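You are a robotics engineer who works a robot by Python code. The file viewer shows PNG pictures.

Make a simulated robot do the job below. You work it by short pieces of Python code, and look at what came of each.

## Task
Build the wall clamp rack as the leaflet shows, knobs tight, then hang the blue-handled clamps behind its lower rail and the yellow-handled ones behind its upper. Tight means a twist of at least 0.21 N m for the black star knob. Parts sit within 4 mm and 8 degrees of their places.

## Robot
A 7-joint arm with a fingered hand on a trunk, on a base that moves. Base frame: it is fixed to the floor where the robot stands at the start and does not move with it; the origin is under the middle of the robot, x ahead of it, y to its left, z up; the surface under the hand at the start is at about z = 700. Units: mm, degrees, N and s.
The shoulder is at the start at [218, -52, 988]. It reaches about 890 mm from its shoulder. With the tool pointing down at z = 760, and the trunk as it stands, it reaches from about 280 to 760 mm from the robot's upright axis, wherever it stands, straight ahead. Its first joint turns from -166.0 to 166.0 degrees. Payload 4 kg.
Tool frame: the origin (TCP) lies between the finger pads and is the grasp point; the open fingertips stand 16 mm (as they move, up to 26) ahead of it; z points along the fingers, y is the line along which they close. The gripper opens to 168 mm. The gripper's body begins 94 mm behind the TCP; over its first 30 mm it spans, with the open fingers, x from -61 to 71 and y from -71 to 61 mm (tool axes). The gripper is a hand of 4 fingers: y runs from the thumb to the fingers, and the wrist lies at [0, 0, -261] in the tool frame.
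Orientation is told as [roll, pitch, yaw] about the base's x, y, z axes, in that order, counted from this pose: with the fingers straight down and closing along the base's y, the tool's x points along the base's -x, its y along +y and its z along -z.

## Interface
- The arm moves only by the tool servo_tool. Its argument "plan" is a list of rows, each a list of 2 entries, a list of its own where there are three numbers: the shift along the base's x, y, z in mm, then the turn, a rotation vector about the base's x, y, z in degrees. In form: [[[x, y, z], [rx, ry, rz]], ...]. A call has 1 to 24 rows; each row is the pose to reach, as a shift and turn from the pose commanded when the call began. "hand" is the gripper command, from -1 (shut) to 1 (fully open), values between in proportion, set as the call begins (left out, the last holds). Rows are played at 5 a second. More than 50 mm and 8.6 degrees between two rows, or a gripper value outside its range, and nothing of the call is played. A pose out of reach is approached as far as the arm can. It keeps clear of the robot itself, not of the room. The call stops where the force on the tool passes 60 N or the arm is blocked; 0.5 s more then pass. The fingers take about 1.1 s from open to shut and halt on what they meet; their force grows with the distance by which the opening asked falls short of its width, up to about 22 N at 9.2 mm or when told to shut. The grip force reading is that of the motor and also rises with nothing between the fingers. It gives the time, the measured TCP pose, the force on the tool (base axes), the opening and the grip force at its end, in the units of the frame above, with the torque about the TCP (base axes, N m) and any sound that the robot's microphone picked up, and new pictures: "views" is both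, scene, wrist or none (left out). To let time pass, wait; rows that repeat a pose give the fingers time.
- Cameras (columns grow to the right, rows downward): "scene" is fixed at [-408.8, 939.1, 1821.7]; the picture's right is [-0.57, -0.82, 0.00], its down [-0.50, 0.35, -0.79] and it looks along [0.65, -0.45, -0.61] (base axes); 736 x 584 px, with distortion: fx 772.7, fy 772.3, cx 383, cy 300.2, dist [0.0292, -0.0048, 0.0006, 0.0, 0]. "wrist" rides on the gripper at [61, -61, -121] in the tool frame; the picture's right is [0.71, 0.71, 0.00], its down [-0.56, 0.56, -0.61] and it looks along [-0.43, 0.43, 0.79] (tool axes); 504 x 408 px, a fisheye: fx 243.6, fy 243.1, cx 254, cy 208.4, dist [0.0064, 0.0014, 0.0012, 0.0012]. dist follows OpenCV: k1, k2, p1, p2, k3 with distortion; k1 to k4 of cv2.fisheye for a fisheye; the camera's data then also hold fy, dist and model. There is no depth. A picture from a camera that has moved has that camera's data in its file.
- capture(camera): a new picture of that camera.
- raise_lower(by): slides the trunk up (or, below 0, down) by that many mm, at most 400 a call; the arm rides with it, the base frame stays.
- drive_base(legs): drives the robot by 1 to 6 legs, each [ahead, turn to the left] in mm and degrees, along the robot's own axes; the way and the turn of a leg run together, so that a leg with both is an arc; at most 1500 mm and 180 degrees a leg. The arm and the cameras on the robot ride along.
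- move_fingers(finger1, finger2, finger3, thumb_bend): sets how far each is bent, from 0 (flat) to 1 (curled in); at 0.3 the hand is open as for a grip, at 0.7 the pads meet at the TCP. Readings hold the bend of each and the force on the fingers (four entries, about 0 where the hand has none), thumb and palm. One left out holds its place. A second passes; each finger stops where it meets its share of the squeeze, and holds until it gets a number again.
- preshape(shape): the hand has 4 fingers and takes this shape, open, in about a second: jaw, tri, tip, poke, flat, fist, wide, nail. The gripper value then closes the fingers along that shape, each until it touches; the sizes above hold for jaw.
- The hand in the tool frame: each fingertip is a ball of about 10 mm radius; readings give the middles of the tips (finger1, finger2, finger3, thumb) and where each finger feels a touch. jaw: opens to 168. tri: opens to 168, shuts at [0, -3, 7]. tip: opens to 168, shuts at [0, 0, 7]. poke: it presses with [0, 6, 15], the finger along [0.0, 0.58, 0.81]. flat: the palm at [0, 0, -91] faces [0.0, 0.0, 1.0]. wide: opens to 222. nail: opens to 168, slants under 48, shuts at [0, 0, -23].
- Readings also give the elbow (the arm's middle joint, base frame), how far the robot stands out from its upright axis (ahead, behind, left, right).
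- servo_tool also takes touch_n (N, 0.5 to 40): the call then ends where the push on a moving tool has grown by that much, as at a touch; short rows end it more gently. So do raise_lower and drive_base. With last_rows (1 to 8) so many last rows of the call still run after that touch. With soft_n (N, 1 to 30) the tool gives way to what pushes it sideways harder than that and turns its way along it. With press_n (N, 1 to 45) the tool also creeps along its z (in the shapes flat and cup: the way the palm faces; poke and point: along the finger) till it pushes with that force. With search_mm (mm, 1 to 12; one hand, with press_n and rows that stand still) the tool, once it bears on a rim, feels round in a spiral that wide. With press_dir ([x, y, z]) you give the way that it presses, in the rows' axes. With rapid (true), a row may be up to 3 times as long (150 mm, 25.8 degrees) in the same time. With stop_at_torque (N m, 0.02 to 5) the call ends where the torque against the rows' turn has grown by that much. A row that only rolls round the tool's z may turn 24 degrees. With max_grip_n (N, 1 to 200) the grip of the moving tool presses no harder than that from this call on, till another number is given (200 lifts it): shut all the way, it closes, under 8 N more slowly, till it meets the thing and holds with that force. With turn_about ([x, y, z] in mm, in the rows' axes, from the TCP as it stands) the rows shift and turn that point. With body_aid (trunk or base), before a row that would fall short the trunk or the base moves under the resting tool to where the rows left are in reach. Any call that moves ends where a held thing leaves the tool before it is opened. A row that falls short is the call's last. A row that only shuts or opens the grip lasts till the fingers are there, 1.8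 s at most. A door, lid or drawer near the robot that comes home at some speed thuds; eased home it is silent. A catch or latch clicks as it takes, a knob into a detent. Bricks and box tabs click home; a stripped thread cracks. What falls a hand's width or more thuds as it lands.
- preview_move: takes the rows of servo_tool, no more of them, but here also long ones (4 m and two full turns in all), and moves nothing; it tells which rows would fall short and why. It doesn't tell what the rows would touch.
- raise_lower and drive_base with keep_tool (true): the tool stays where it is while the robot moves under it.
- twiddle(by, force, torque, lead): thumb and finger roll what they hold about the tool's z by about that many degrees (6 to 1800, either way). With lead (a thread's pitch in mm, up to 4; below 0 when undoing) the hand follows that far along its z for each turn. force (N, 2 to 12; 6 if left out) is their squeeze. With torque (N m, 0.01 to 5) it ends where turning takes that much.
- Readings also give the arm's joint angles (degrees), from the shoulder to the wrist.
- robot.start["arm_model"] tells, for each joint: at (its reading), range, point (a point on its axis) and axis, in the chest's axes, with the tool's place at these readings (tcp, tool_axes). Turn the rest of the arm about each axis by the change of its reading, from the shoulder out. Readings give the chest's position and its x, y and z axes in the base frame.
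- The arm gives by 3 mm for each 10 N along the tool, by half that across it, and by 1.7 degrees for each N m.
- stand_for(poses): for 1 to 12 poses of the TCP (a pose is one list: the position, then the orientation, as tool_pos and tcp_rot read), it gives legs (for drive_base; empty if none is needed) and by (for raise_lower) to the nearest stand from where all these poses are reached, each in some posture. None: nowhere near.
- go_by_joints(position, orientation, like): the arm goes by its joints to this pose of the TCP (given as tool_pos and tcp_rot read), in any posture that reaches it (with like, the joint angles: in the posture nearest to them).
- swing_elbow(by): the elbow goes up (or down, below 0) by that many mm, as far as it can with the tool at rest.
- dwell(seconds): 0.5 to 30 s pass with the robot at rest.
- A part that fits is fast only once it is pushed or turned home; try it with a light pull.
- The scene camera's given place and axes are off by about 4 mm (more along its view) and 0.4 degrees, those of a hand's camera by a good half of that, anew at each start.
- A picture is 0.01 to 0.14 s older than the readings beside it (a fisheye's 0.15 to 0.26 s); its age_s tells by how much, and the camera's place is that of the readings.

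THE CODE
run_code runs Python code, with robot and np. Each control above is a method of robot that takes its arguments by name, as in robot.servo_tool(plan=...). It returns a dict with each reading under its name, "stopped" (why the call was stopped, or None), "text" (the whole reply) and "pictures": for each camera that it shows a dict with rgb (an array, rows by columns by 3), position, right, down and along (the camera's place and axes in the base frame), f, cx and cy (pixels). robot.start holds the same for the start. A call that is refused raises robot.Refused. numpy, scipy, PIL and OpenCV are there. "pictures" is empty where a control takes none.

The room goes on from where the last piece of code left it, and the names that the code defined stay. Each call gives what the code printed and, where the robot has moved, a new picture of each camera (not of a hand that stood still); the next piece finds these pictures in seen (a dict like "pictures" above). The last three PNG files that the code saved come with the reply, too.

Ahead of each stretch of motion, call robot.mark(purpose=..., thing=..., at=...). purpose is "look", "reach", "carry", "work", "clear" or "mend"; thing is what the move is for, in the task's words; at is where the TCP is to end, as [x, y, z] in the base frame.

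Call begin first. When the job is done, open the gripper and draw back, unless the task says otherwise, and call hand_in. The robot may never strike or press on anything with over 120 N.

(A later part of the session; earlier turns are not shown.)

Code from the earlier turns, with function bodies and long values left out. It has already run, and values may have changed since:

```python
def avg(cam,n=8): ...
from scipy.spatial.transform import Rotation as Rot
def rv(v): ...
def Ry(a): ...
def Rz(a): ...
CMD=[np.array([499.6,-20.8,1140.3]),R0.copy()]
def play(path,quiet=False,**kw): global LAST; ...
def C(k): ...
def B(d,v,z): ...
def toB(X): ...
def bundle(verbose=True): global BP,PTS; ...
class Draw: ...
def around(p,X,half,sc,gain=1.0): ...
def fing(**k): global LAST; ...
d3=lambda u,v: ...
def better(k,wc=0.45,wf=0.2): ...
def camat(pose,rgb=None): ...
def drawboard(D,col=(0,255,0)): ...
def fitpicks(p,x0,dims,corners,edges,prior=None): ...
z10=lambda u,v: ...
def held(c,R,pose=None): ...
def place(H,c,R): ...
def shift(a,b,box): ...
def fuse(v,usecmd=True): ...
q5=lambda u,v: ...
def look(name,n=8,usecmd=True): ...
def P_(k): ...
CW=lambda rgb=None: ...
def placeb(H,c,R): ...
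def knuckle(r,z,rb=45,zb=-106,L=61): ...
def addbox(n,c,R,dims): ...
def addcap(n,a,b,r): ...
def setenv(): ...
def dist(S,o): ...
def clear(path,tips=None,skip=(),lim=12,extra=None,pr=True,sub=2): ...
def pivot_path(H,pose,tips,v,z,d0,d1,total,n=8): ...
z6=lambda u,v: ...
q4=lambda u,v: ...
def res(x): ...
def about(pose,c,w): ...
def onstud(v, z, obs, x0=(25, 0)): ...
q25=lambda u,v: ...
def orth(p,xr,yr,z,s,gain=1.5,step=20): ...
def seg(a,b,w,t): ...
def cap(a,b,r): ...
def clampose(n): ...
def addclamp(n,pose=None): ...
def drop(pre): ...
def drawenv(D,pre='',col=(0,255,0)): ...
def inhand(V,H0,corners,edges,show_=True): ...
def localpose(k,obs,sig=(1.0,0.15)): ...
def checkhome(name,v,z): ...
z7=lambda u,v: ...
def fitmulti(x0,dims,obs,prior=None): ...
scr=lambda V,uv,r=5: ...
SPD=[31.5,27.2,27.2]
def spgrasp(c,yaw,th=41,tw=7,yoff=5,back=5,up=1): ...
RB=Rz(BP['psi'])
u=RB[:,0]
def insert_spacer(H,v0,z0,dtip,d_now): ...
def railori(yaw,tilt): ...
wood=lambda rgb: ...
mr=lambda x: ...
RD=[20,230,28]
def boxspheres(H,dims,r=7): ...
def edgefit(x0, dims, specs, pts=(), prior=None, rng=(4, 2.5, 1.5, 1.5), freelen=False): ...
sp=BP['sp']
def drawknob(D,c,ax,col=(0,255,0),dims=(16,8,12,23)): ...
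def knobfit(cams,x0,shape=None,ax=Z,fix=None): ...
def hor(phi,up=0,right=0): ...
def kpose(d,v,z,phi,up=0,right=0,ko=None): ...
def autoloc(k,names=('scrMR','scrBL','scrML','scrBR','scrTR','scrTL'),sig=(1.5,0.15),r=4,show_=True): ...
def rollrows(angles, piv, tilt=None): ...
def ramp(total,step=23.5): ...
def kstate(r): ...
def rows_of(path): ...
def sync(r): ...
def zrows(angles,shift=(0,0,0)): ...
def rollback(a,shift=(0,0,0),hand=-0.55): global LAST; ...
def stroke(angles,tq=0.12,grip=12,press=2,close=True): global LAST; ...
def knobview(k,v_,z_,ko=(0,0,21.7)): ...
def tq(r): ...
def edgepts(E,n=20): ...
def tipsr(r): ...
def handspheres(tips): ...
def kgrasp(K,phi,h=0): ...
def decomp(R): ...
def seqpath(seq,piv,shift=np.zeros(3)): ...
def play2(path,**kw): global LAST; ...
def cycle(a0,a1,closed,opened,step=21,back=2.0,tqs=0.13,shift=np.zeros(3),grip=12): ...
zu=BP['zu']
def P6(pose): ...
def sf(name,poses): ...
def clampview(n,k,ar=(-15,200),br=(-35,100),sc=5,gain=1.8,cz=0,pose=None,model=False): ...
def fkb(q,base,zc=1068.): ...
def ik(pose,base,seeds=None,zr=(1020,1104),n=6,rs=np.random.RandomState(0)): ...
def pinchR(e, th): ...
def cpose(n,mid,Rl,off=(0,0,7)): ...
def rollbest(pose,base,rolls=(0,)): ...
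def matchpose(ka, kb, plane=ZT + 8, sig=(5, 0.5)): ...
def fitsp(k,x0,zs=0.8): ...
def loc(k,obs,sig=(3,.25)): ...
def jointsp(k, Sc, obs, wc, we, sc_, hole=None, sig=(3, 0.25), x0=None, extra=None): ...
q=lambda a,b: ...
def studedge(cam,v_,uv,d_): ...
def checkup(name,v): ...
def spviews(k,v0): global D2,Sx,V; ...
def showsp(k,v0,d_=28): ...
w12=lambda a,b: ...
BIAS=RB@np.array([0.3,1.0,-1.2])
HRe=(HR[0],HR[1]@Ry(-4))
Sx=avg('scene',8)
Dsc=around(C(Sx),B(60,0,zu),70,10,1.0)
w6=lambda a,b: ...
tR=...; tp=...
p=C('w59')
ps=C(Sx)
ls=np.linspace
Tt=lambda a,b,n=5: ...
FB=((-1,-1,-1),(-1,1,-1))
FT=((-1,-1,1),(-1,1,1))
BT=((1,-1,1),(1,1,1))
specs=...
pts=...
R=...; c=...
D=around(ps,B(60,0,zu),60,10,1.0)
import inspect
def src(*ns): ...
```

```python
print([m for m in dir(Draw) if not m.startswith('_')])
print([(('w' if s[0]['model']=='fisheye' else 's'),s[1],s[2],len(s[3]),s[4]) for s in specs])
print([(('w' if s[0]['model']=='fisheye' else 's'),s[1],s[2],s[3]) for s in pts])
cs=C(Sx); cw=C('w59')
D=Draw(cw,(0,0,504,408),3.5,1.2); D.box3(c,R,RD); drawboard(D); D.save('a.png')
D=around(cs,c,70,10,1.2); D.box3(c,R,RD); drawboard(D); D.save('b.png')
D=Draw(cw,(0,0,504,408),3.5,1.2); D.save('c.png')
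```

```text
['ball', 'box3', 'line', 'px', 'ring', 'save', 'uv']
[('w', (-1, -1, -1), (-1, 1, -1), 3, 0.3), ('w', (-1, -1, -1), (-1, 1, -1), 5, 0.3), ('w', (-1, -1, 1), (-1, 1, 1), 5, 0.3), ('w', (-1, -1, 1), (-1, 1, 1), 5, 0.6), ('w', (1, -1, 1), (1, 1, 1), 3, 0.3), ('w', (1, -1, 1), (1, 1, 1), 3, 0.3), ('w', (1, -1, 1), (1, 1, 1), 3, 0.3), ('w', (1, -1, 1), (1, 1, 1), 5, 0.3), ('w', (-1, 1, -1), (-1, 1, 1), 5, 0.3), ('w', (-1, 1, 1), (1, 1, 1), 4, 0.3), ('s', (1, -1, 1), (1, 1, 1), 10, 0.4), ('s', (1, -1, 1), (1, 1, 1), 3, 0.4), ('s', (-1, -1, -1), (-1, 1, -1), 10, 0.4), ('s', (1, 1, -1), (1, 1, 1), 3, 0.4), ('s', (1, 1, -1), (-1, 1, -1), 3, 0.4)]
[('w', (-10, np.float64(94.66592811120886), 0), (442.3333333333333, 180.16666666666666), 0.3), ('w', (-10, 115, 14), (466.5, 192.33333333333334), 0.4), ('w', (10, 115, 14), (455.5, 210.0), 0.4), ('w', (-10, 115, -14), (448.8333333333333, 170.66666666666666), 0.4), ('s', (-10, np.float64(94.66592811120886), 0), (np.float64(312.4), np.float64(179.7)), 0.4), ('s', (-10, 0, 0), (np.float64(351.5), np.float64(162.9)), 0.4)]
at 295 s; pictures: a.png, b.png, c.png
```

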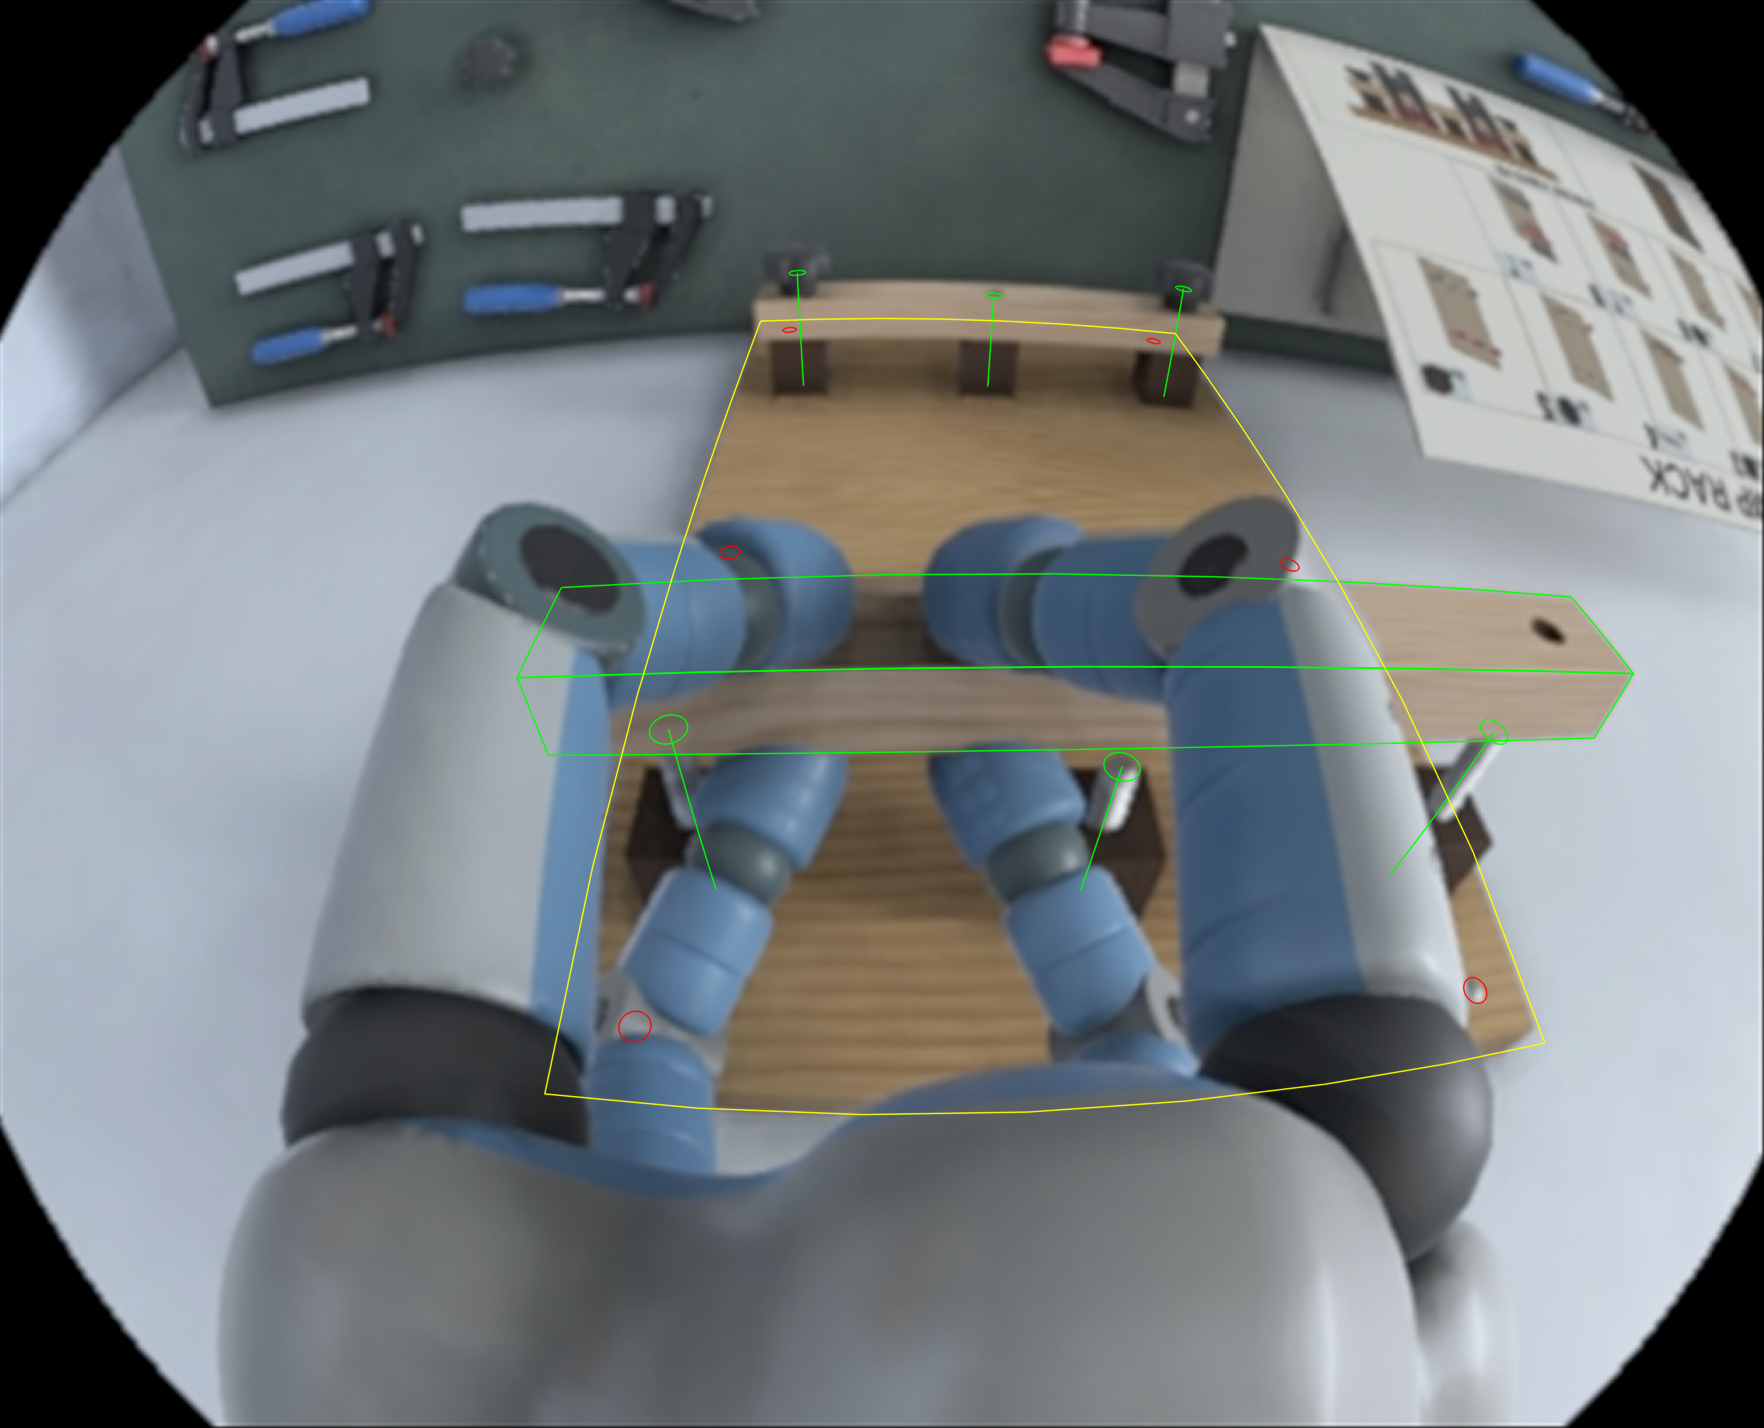

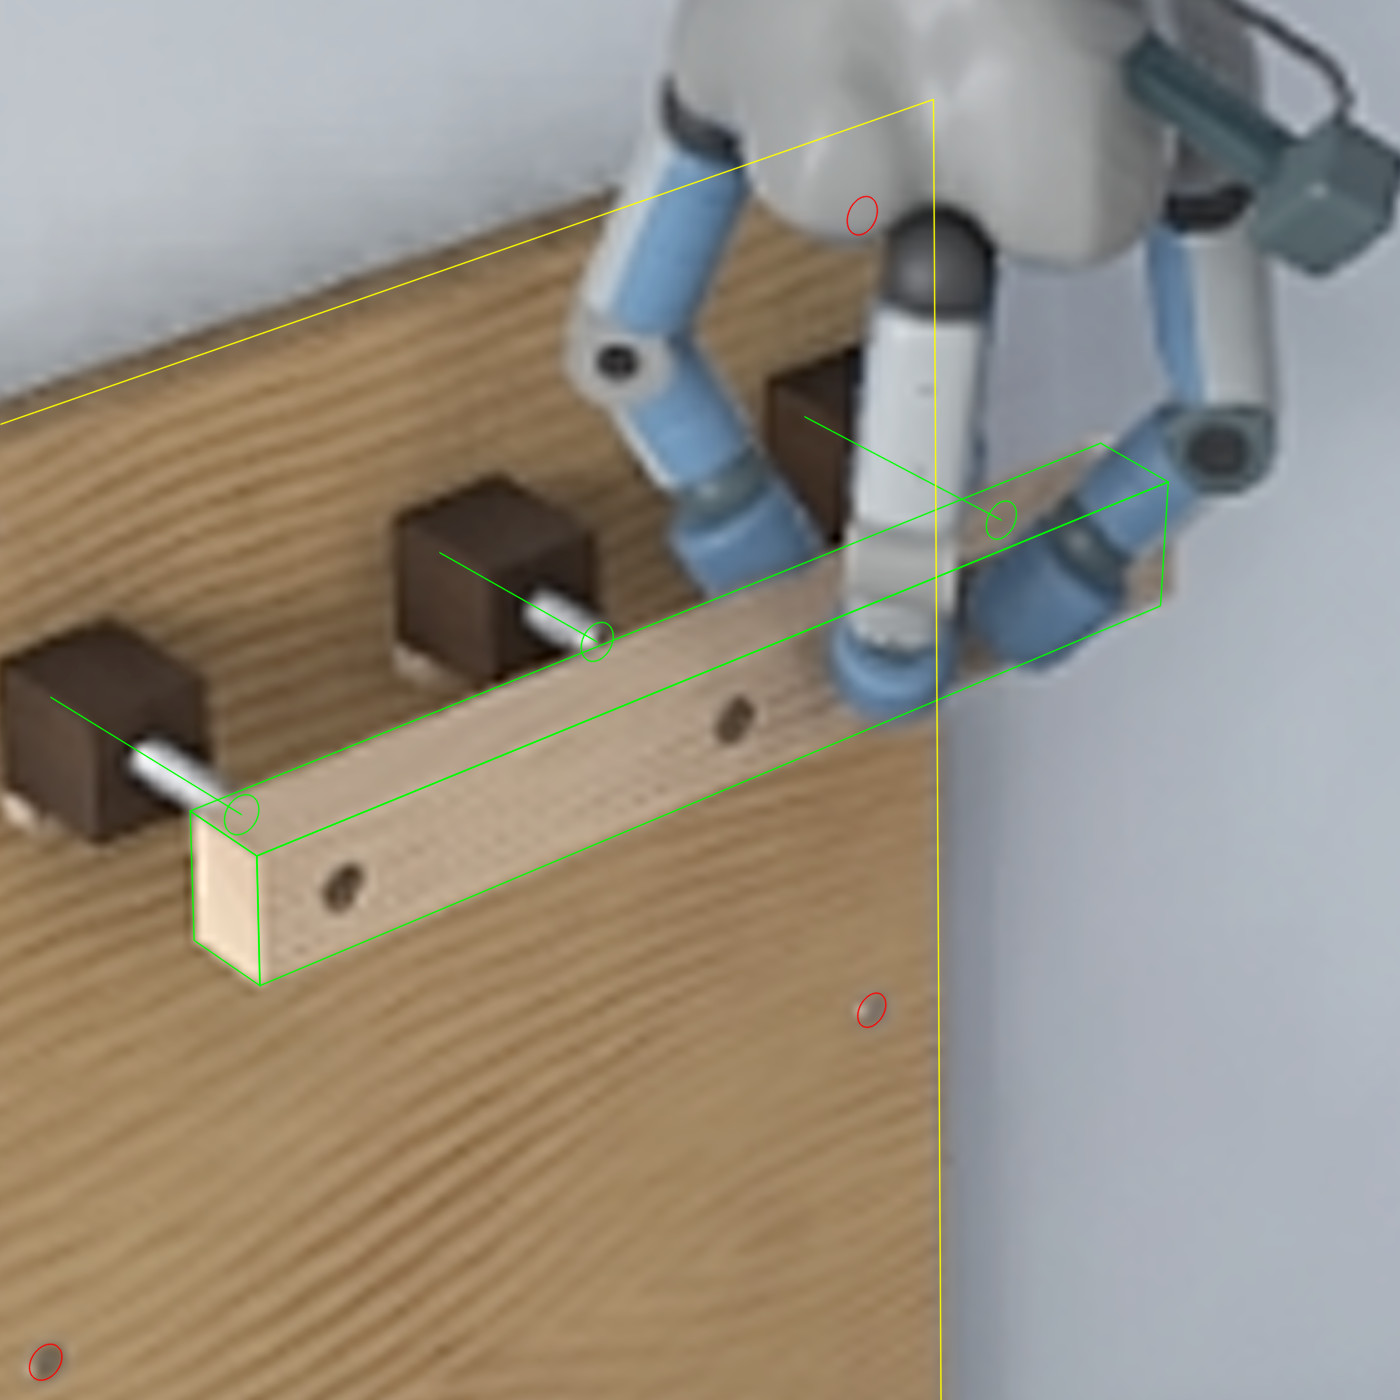

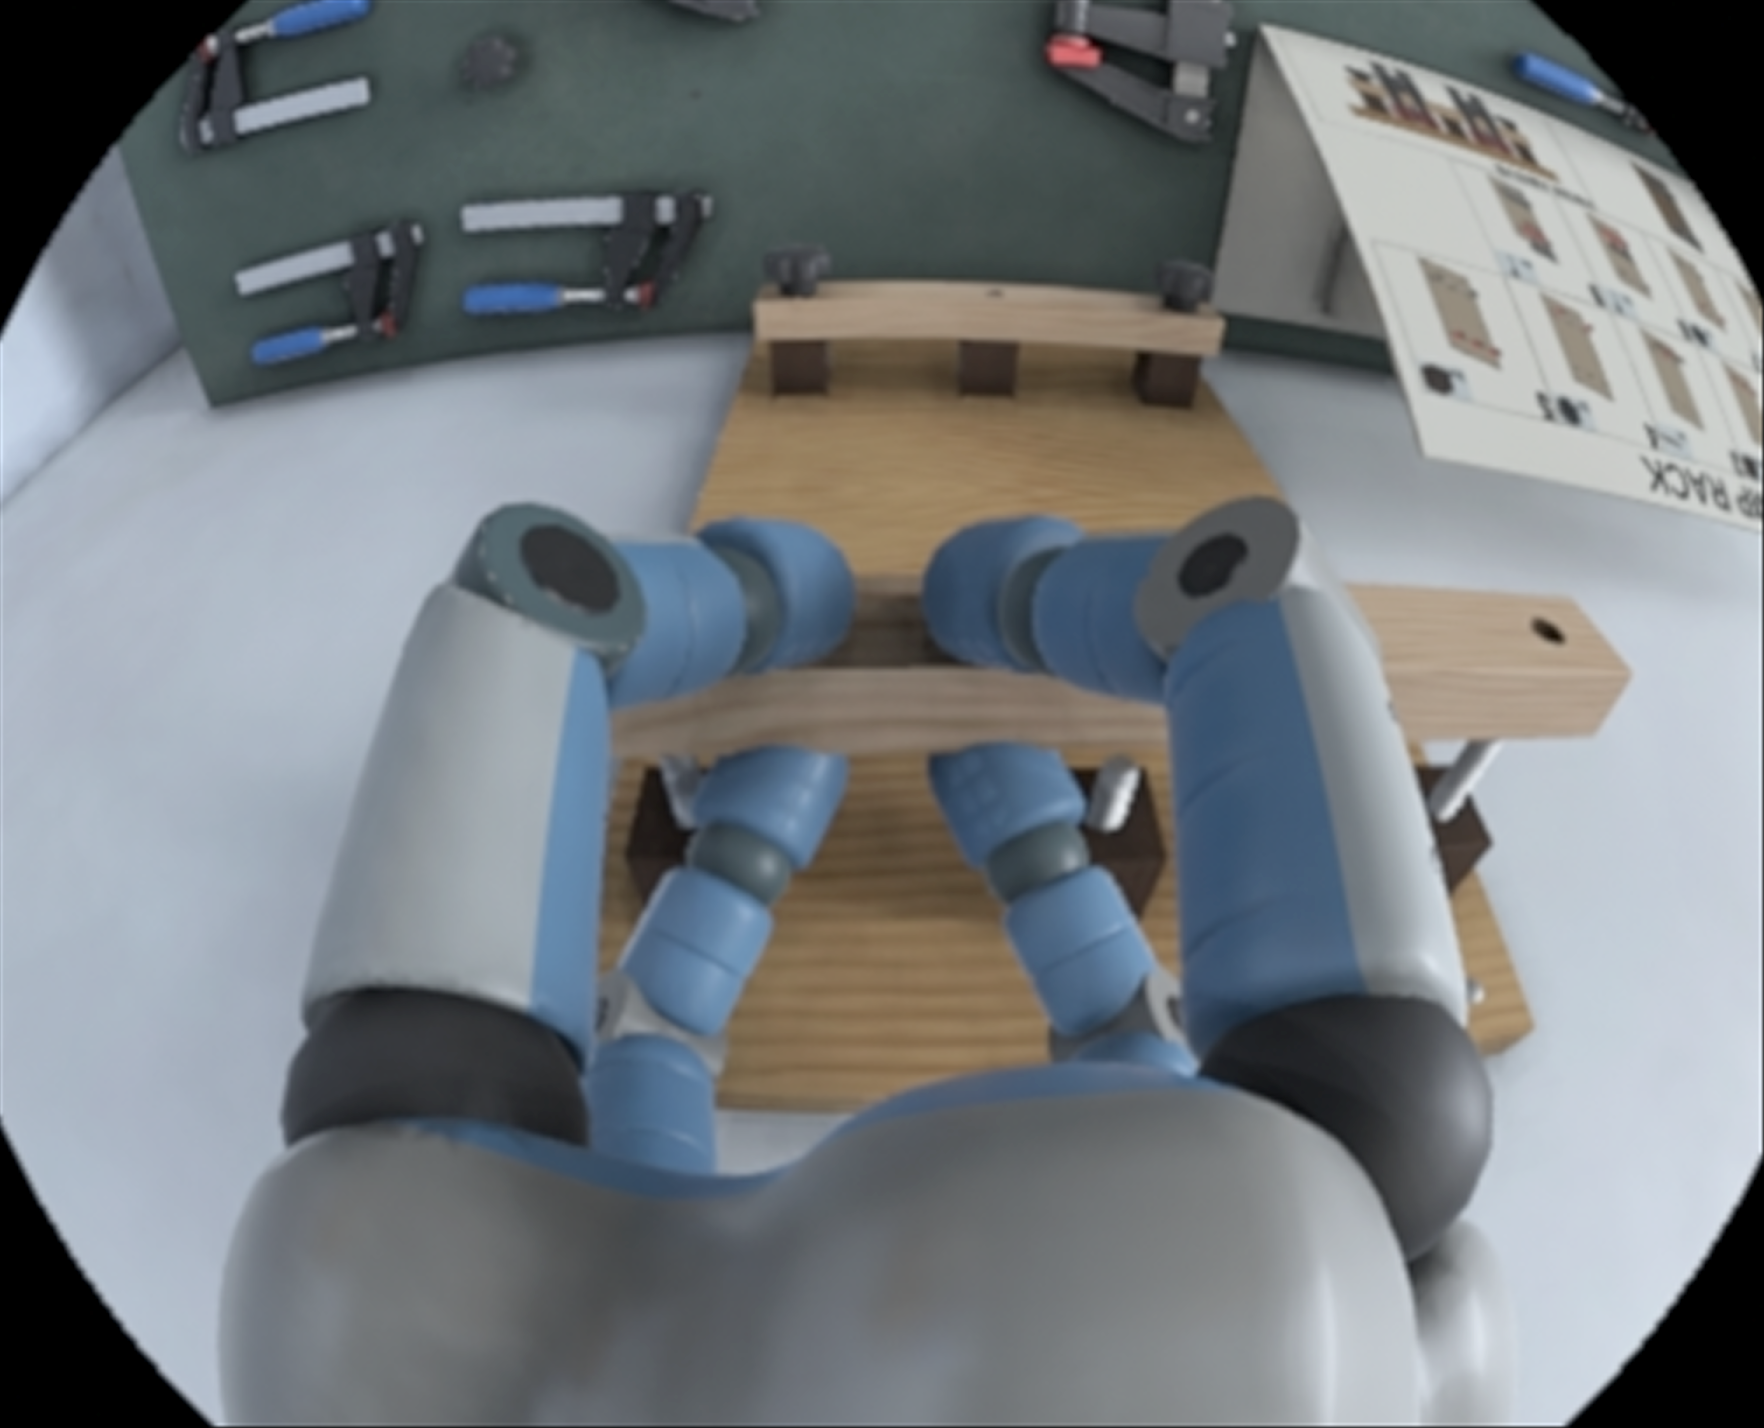

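```python
def rep(c,R):
    print('centre',toB(c)-[0,0,zu],'rot',np.degrees(Rot.from_matrix(RB.T@R).as_rotvec()),'holes',[ (toB(c+R@np.array([10,s*sp,0]))-[0,s*sp,zu]).round(1).tolist() for s in(-1,0,1)])
rep(c,R)
ss=[s for s in specs if s[0]['model']!='fisheye']; ps=[s for s in pts if s[0]['model']!='fisheye']
cs=ss[0][0]
ss2=ss+[(cs,(-1,1,-1),(-1,1,1),np.array([.2,.5,.8]),.4),(cs,(-1,-1,-1),(-1,-1,1),np.array([.1,.3]),.4),(cs,(1,-1,1),(-1,-1,1),np.array([.2,.5]),.4)]
sw=[s for s in specs if s[0]['model']=='fisheye']; pw=[s for s in pts if s[0]['model']=='fisheye']
c2,R2=edgefit((c,R),RD,ss2+sw,ps+pw); rep(c2,R2)
c3,R3=edgefit((c,R),RD,ss2+sw,ps); rep(c3,R3)
D=around(cs,c+R@np.array([0,-100,0]),22,25,1.2); D.box3(c2,R2,RD); D.save('a.png')
D=around(cs,c+R@np.array([0,100,0]),22,25,1.2); D.box3(c2,R2,RD); D.ring(c2+R2@np.array([-10,sp,0]),R2[:,0],4); drawboard(D); D.save('b.png')
cw=C('w59');D=around(cw,c+R@np.array([0,100,0]),35,16,1.2); D.box3(c2,R2,RD); D.ring(c2+R2@np.array([-10,sp,0]),R2[:,0],4); drawboard(D); D.save('c.png')
```

```text
centre [80.02 -1.14 -2.27] rot [ 0.03 -3.62  1.37] holes [[67.8, -0.9, -1.6], [70.0, -0.9, -1.6], [72.3, -0.9, -1.7]]
n [10, 3, 10, 3, 3, 3, 2, 1, 3, 5, 5, 4, 1, 3, 2, 5, 5, 4] mean res [0.18, 0.48, 0.07, -0.17, -0.09, -0.31, -0.85, -0.21, -0.09, -0.23, -0.01, -0.44, -0.59, 0.79, -0.96, 0.28, -0.04, 0.01] pts [[0.16, -0.28], [-0.32, 0.38], [-1.68, -0.33], [0.03, -0.11], [-0.29, 0.73], [-0.2, -0.29]]
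centre [80.47 -1.38 -1.74] rot [-0.19 -3.79  1.21] holes [[68.5, -1.1, -0.7], [70.5, -1.2, -1.1], [72.5, -1.2, -1.5]]
n [10, 3, 10, 3, 3, 3, 2, 1, 3, 5, 5, 4, 1, 3, 2, 5, 5, 4] mean res [0.18, 0.44, 0.08, -0.08, -0.13, -0.25, -0.82, -0.27, -0.03, -0.25, -0.02, -0.46, -0.62, 0.77, -0.95, 0.22, -0.0, 0.11] pts [[0.2, -0.29], [-0.3, 0.39]]
centre [80.38 -1.49 -1.81] rot [-0.16 -3.85  1.24] holes [[68.4, -1.2, -0.8], [70.4, -1.3, -1.1], [72.5, -1.3, -1.5]]
at 295 s; pictures: a.png, b.png, c.png
```

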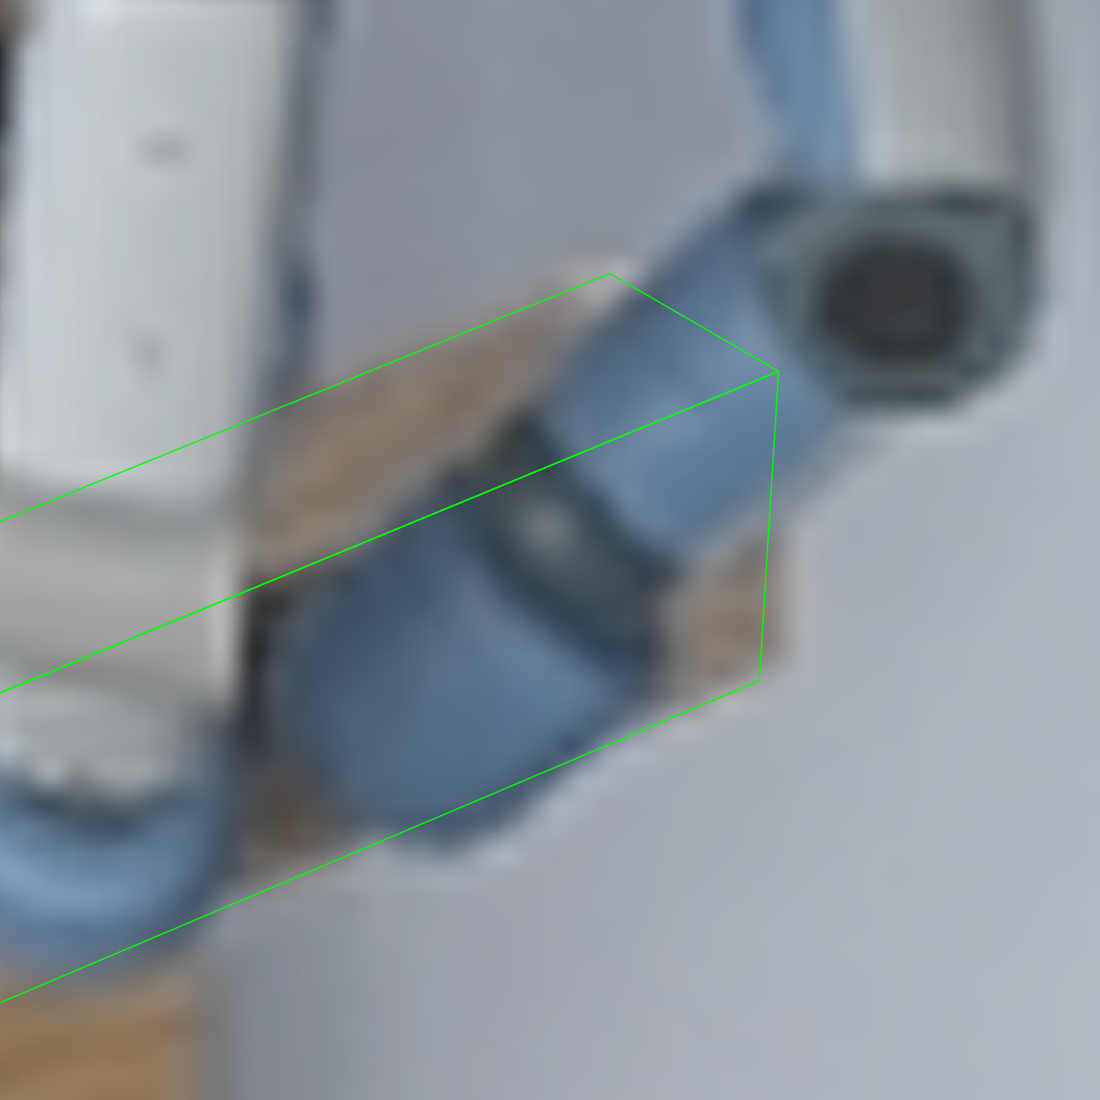

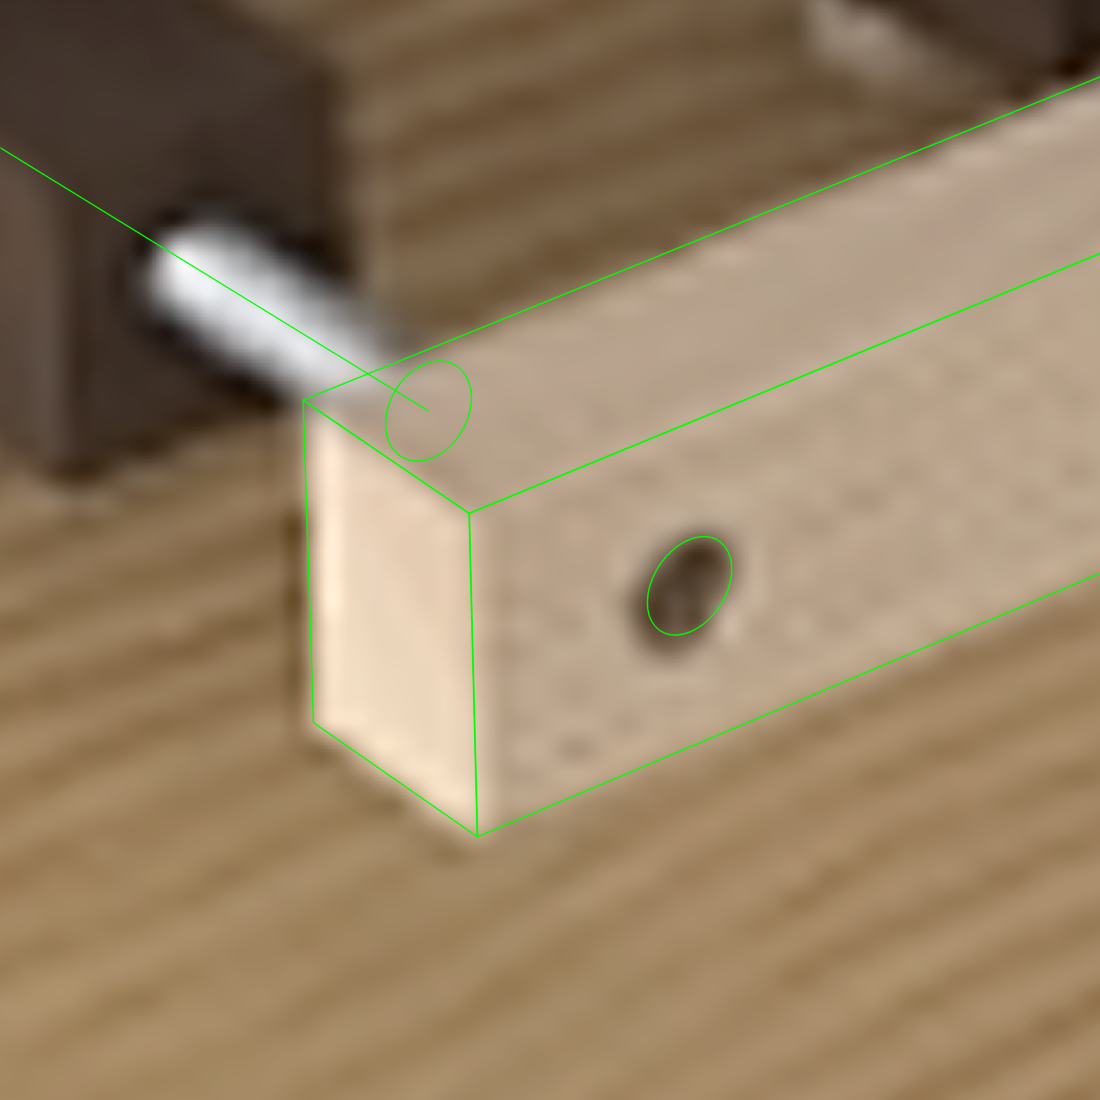

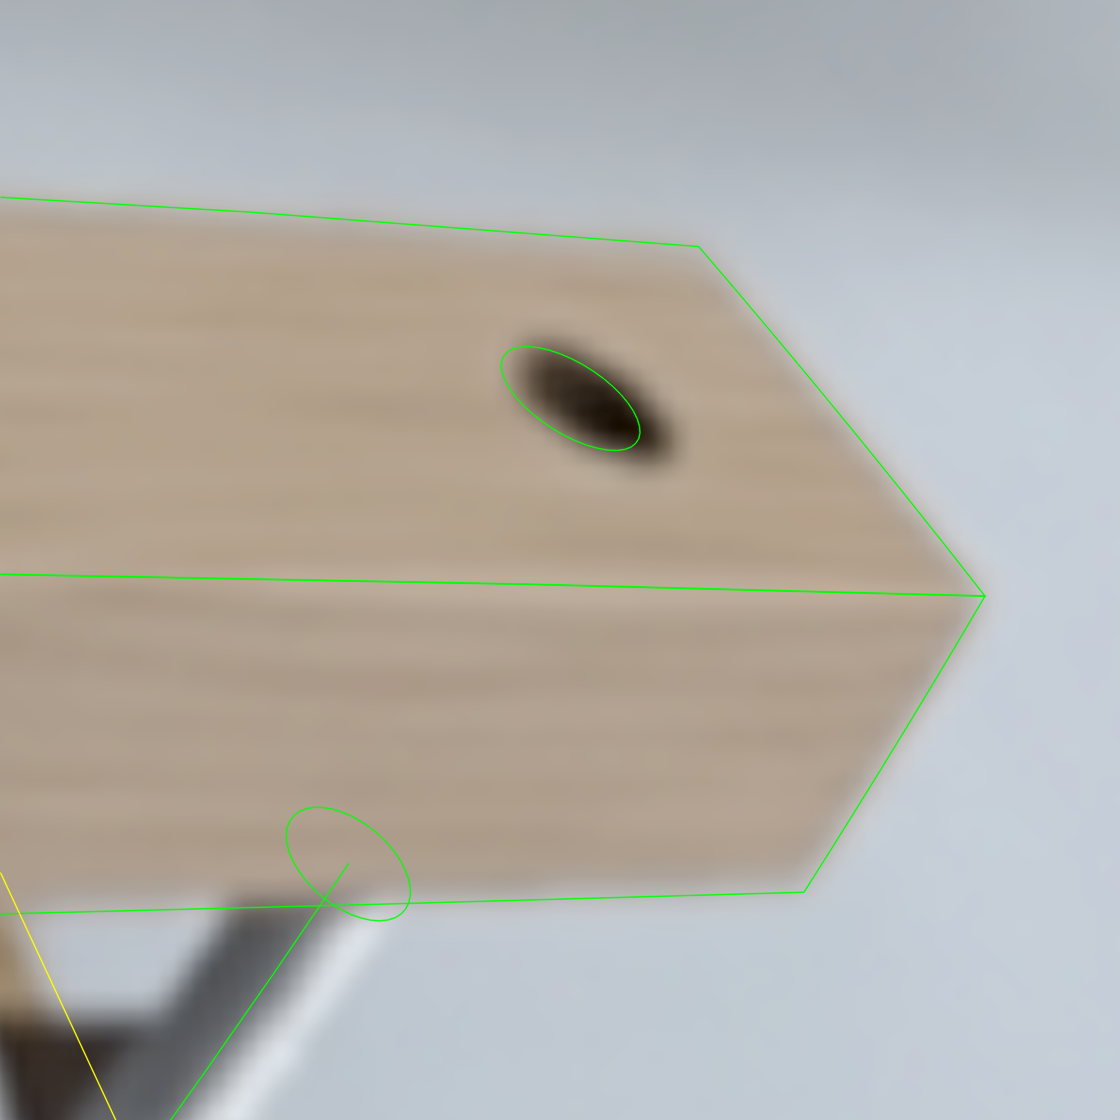

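```python
tp,tR=P_('w59')
cR=B(80.3,-0.3,zu-1.9); RR=RB@rv([-0.15,-3.7,1.2])
BIAS=tp-CMD[0]; HR=(CMD[1].T@(cR-tp),CMD[1].T@RR)
print(RB.T@BIAS,HR[0])
path=[placeb(HR,B(d,0,zu),RB@Ry(-a)) for d,a in ((79,2.8),(77,2.5),(74,2.3),(71,2.3),(68,2.3),(64,2.3),(60,2.5),(56,3),(52,3.5),(48,4),(45,4),(43,4),(41.5,4),(40,4))]
print(np.round(rows_of(path)[0],2),np.round(rows_of(path)[-1],2))
print(robot.preview_move(plan=rows_of(path))['text'][:300])
robot.mark(purpose='carry',thing='upper rail onto the upper studs',at=[float(x) for x in path[-2][0]])
r=play(path,touch_n=7)
print('rail',toB(CMD[0]+BIAS+CMD[1]@HR[0])-[0,0,zu],'F',RB.T@np.array(r['contact_force']))
```

```text
[ 2.78 -0.13 -2.48] [34.78 33.29 12.31]
[[ 0.45  0.35  1.77]
 [ 0.08  0.91 -1.2 ]] [[38.95  4.74  1.73]
 [ 0.22 -0.28 -1.19]]
every row is in reach
fingertips at the last pose, as now bent (base frame): [[765.0, 197.0, 1122.0], [798.0, 202.0, 1128.0], [801.0, 167.0, 1128.0], [768.0, 166.0, 1122.0]]
!! resync; aim was [ 780.72  182.72 1130.67] [  7.46  -7.12 -40.16] | clock: 297.4
clock=297.4; stopped=stopped in row 7: the force on the tool changed by as much as was asked; the commanded pose now lies on the row's line, as far along as the tool got; tool_pos=[751.2, 179.4, 1130.5]; tcp_rot=[6.2, -6.2, -40.4]; contact_force=[-2.9, -0.1, -0.8]; wrist_torque=[-0.01, 0.04, -0.08]; grip_width=29.2; gripper_force=14.5; bend=[0.64, 0.63, 0.63, 0.64]; finger forces=[12.2, 13.7, 14.5, 0.0, 18.6, 0.0]; fingertips=[[22.4, -0.7, 5.9], [-0.1, 25.9, 5.8], [-23.5, -0.6, 5.2], [0.0, -21.6, 6.1]]; joint angles=[-26.3, 20.6, 16.2, 65.4, 14.7, 89.6, -59.1]
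rail [69.71  0.   -0.38] F [-2.89  0.23 -0.8 ]
at 297 s; pictures: scene, wrist
```

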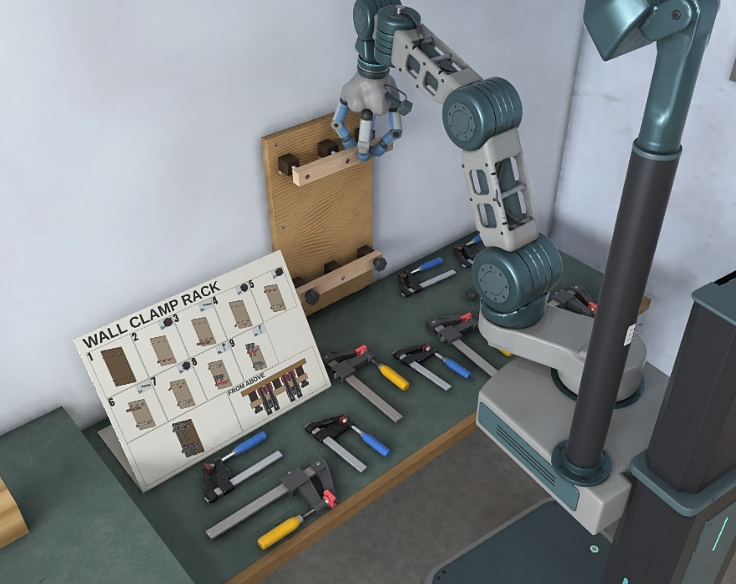

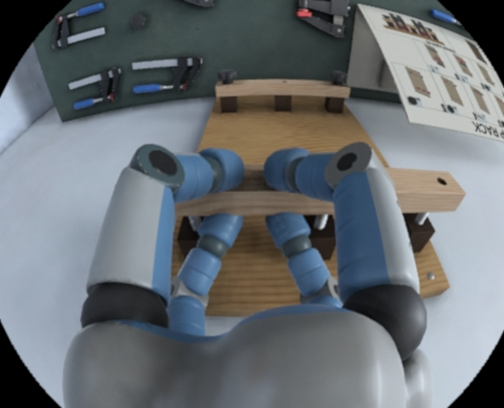

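```python
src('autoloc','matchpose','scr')
p=look('w60'); Sx2=avg('scene',8); cs=C(Sx2)
c=CMD[0]+BIAS+CMD[1]@HR[0]; R=CMD[1]@HR[1]; rep(c,R)
D=around(cs,c,70,10,1.2); D.box3(c,R,RD); drawboard(D); D.save('b.png')
cw=C('w60');D=Draw(cw,(0,0,504,408),3.5,1.2); D.box3(c,R,RD); drawboard(D); D.save('a.png')
```

```text
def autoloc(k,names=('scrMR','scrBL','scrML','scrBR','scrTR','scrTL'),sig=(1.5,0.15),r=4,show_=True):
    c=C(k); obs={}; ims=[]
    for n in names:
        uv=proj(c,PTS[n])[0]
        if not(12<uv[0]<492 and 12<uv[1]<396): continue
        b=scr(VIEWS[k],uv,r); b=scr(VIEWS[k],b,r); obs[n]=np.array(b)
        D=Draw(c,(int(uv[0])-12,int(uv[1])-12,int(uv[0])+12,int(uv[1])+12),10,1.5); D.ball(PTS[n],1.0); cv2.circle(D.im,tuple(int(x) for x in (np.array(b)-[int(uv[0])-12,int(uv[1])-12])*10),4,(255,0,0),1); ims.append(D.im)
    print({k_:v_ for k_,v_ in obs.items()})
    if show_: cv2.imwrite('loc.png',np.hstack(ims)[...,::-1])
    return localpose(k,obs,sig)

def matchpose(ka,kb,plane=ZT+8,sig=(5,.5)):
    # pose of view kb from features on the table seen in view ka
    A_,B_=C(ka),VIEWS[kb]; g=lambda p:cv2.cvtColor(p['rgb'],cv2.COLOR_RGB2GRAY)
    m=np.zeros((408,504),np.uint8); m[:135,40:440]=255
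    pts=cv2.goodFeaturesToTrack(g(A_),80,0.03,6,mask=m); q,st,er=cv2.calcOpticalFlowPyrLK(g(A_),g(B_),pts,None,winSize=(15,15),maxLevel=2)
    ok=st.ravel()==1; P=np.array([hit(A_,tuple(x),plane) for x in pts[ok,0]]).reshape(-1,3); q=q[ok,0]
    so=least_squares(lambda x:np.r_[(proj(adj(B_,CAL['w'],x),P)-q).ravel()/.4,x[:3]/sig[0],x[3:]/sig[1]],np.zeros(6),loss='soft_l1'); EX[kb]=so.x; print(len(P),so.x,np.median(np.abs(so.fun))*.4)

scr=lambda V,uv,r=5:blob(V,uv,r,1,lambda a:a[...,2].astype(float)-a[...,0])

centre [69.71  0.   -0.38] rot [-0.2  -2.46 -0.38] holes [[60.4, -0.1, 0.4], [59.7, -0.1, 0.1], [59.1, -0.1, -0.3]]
at 297 s; pictures: b.png, a.png
```

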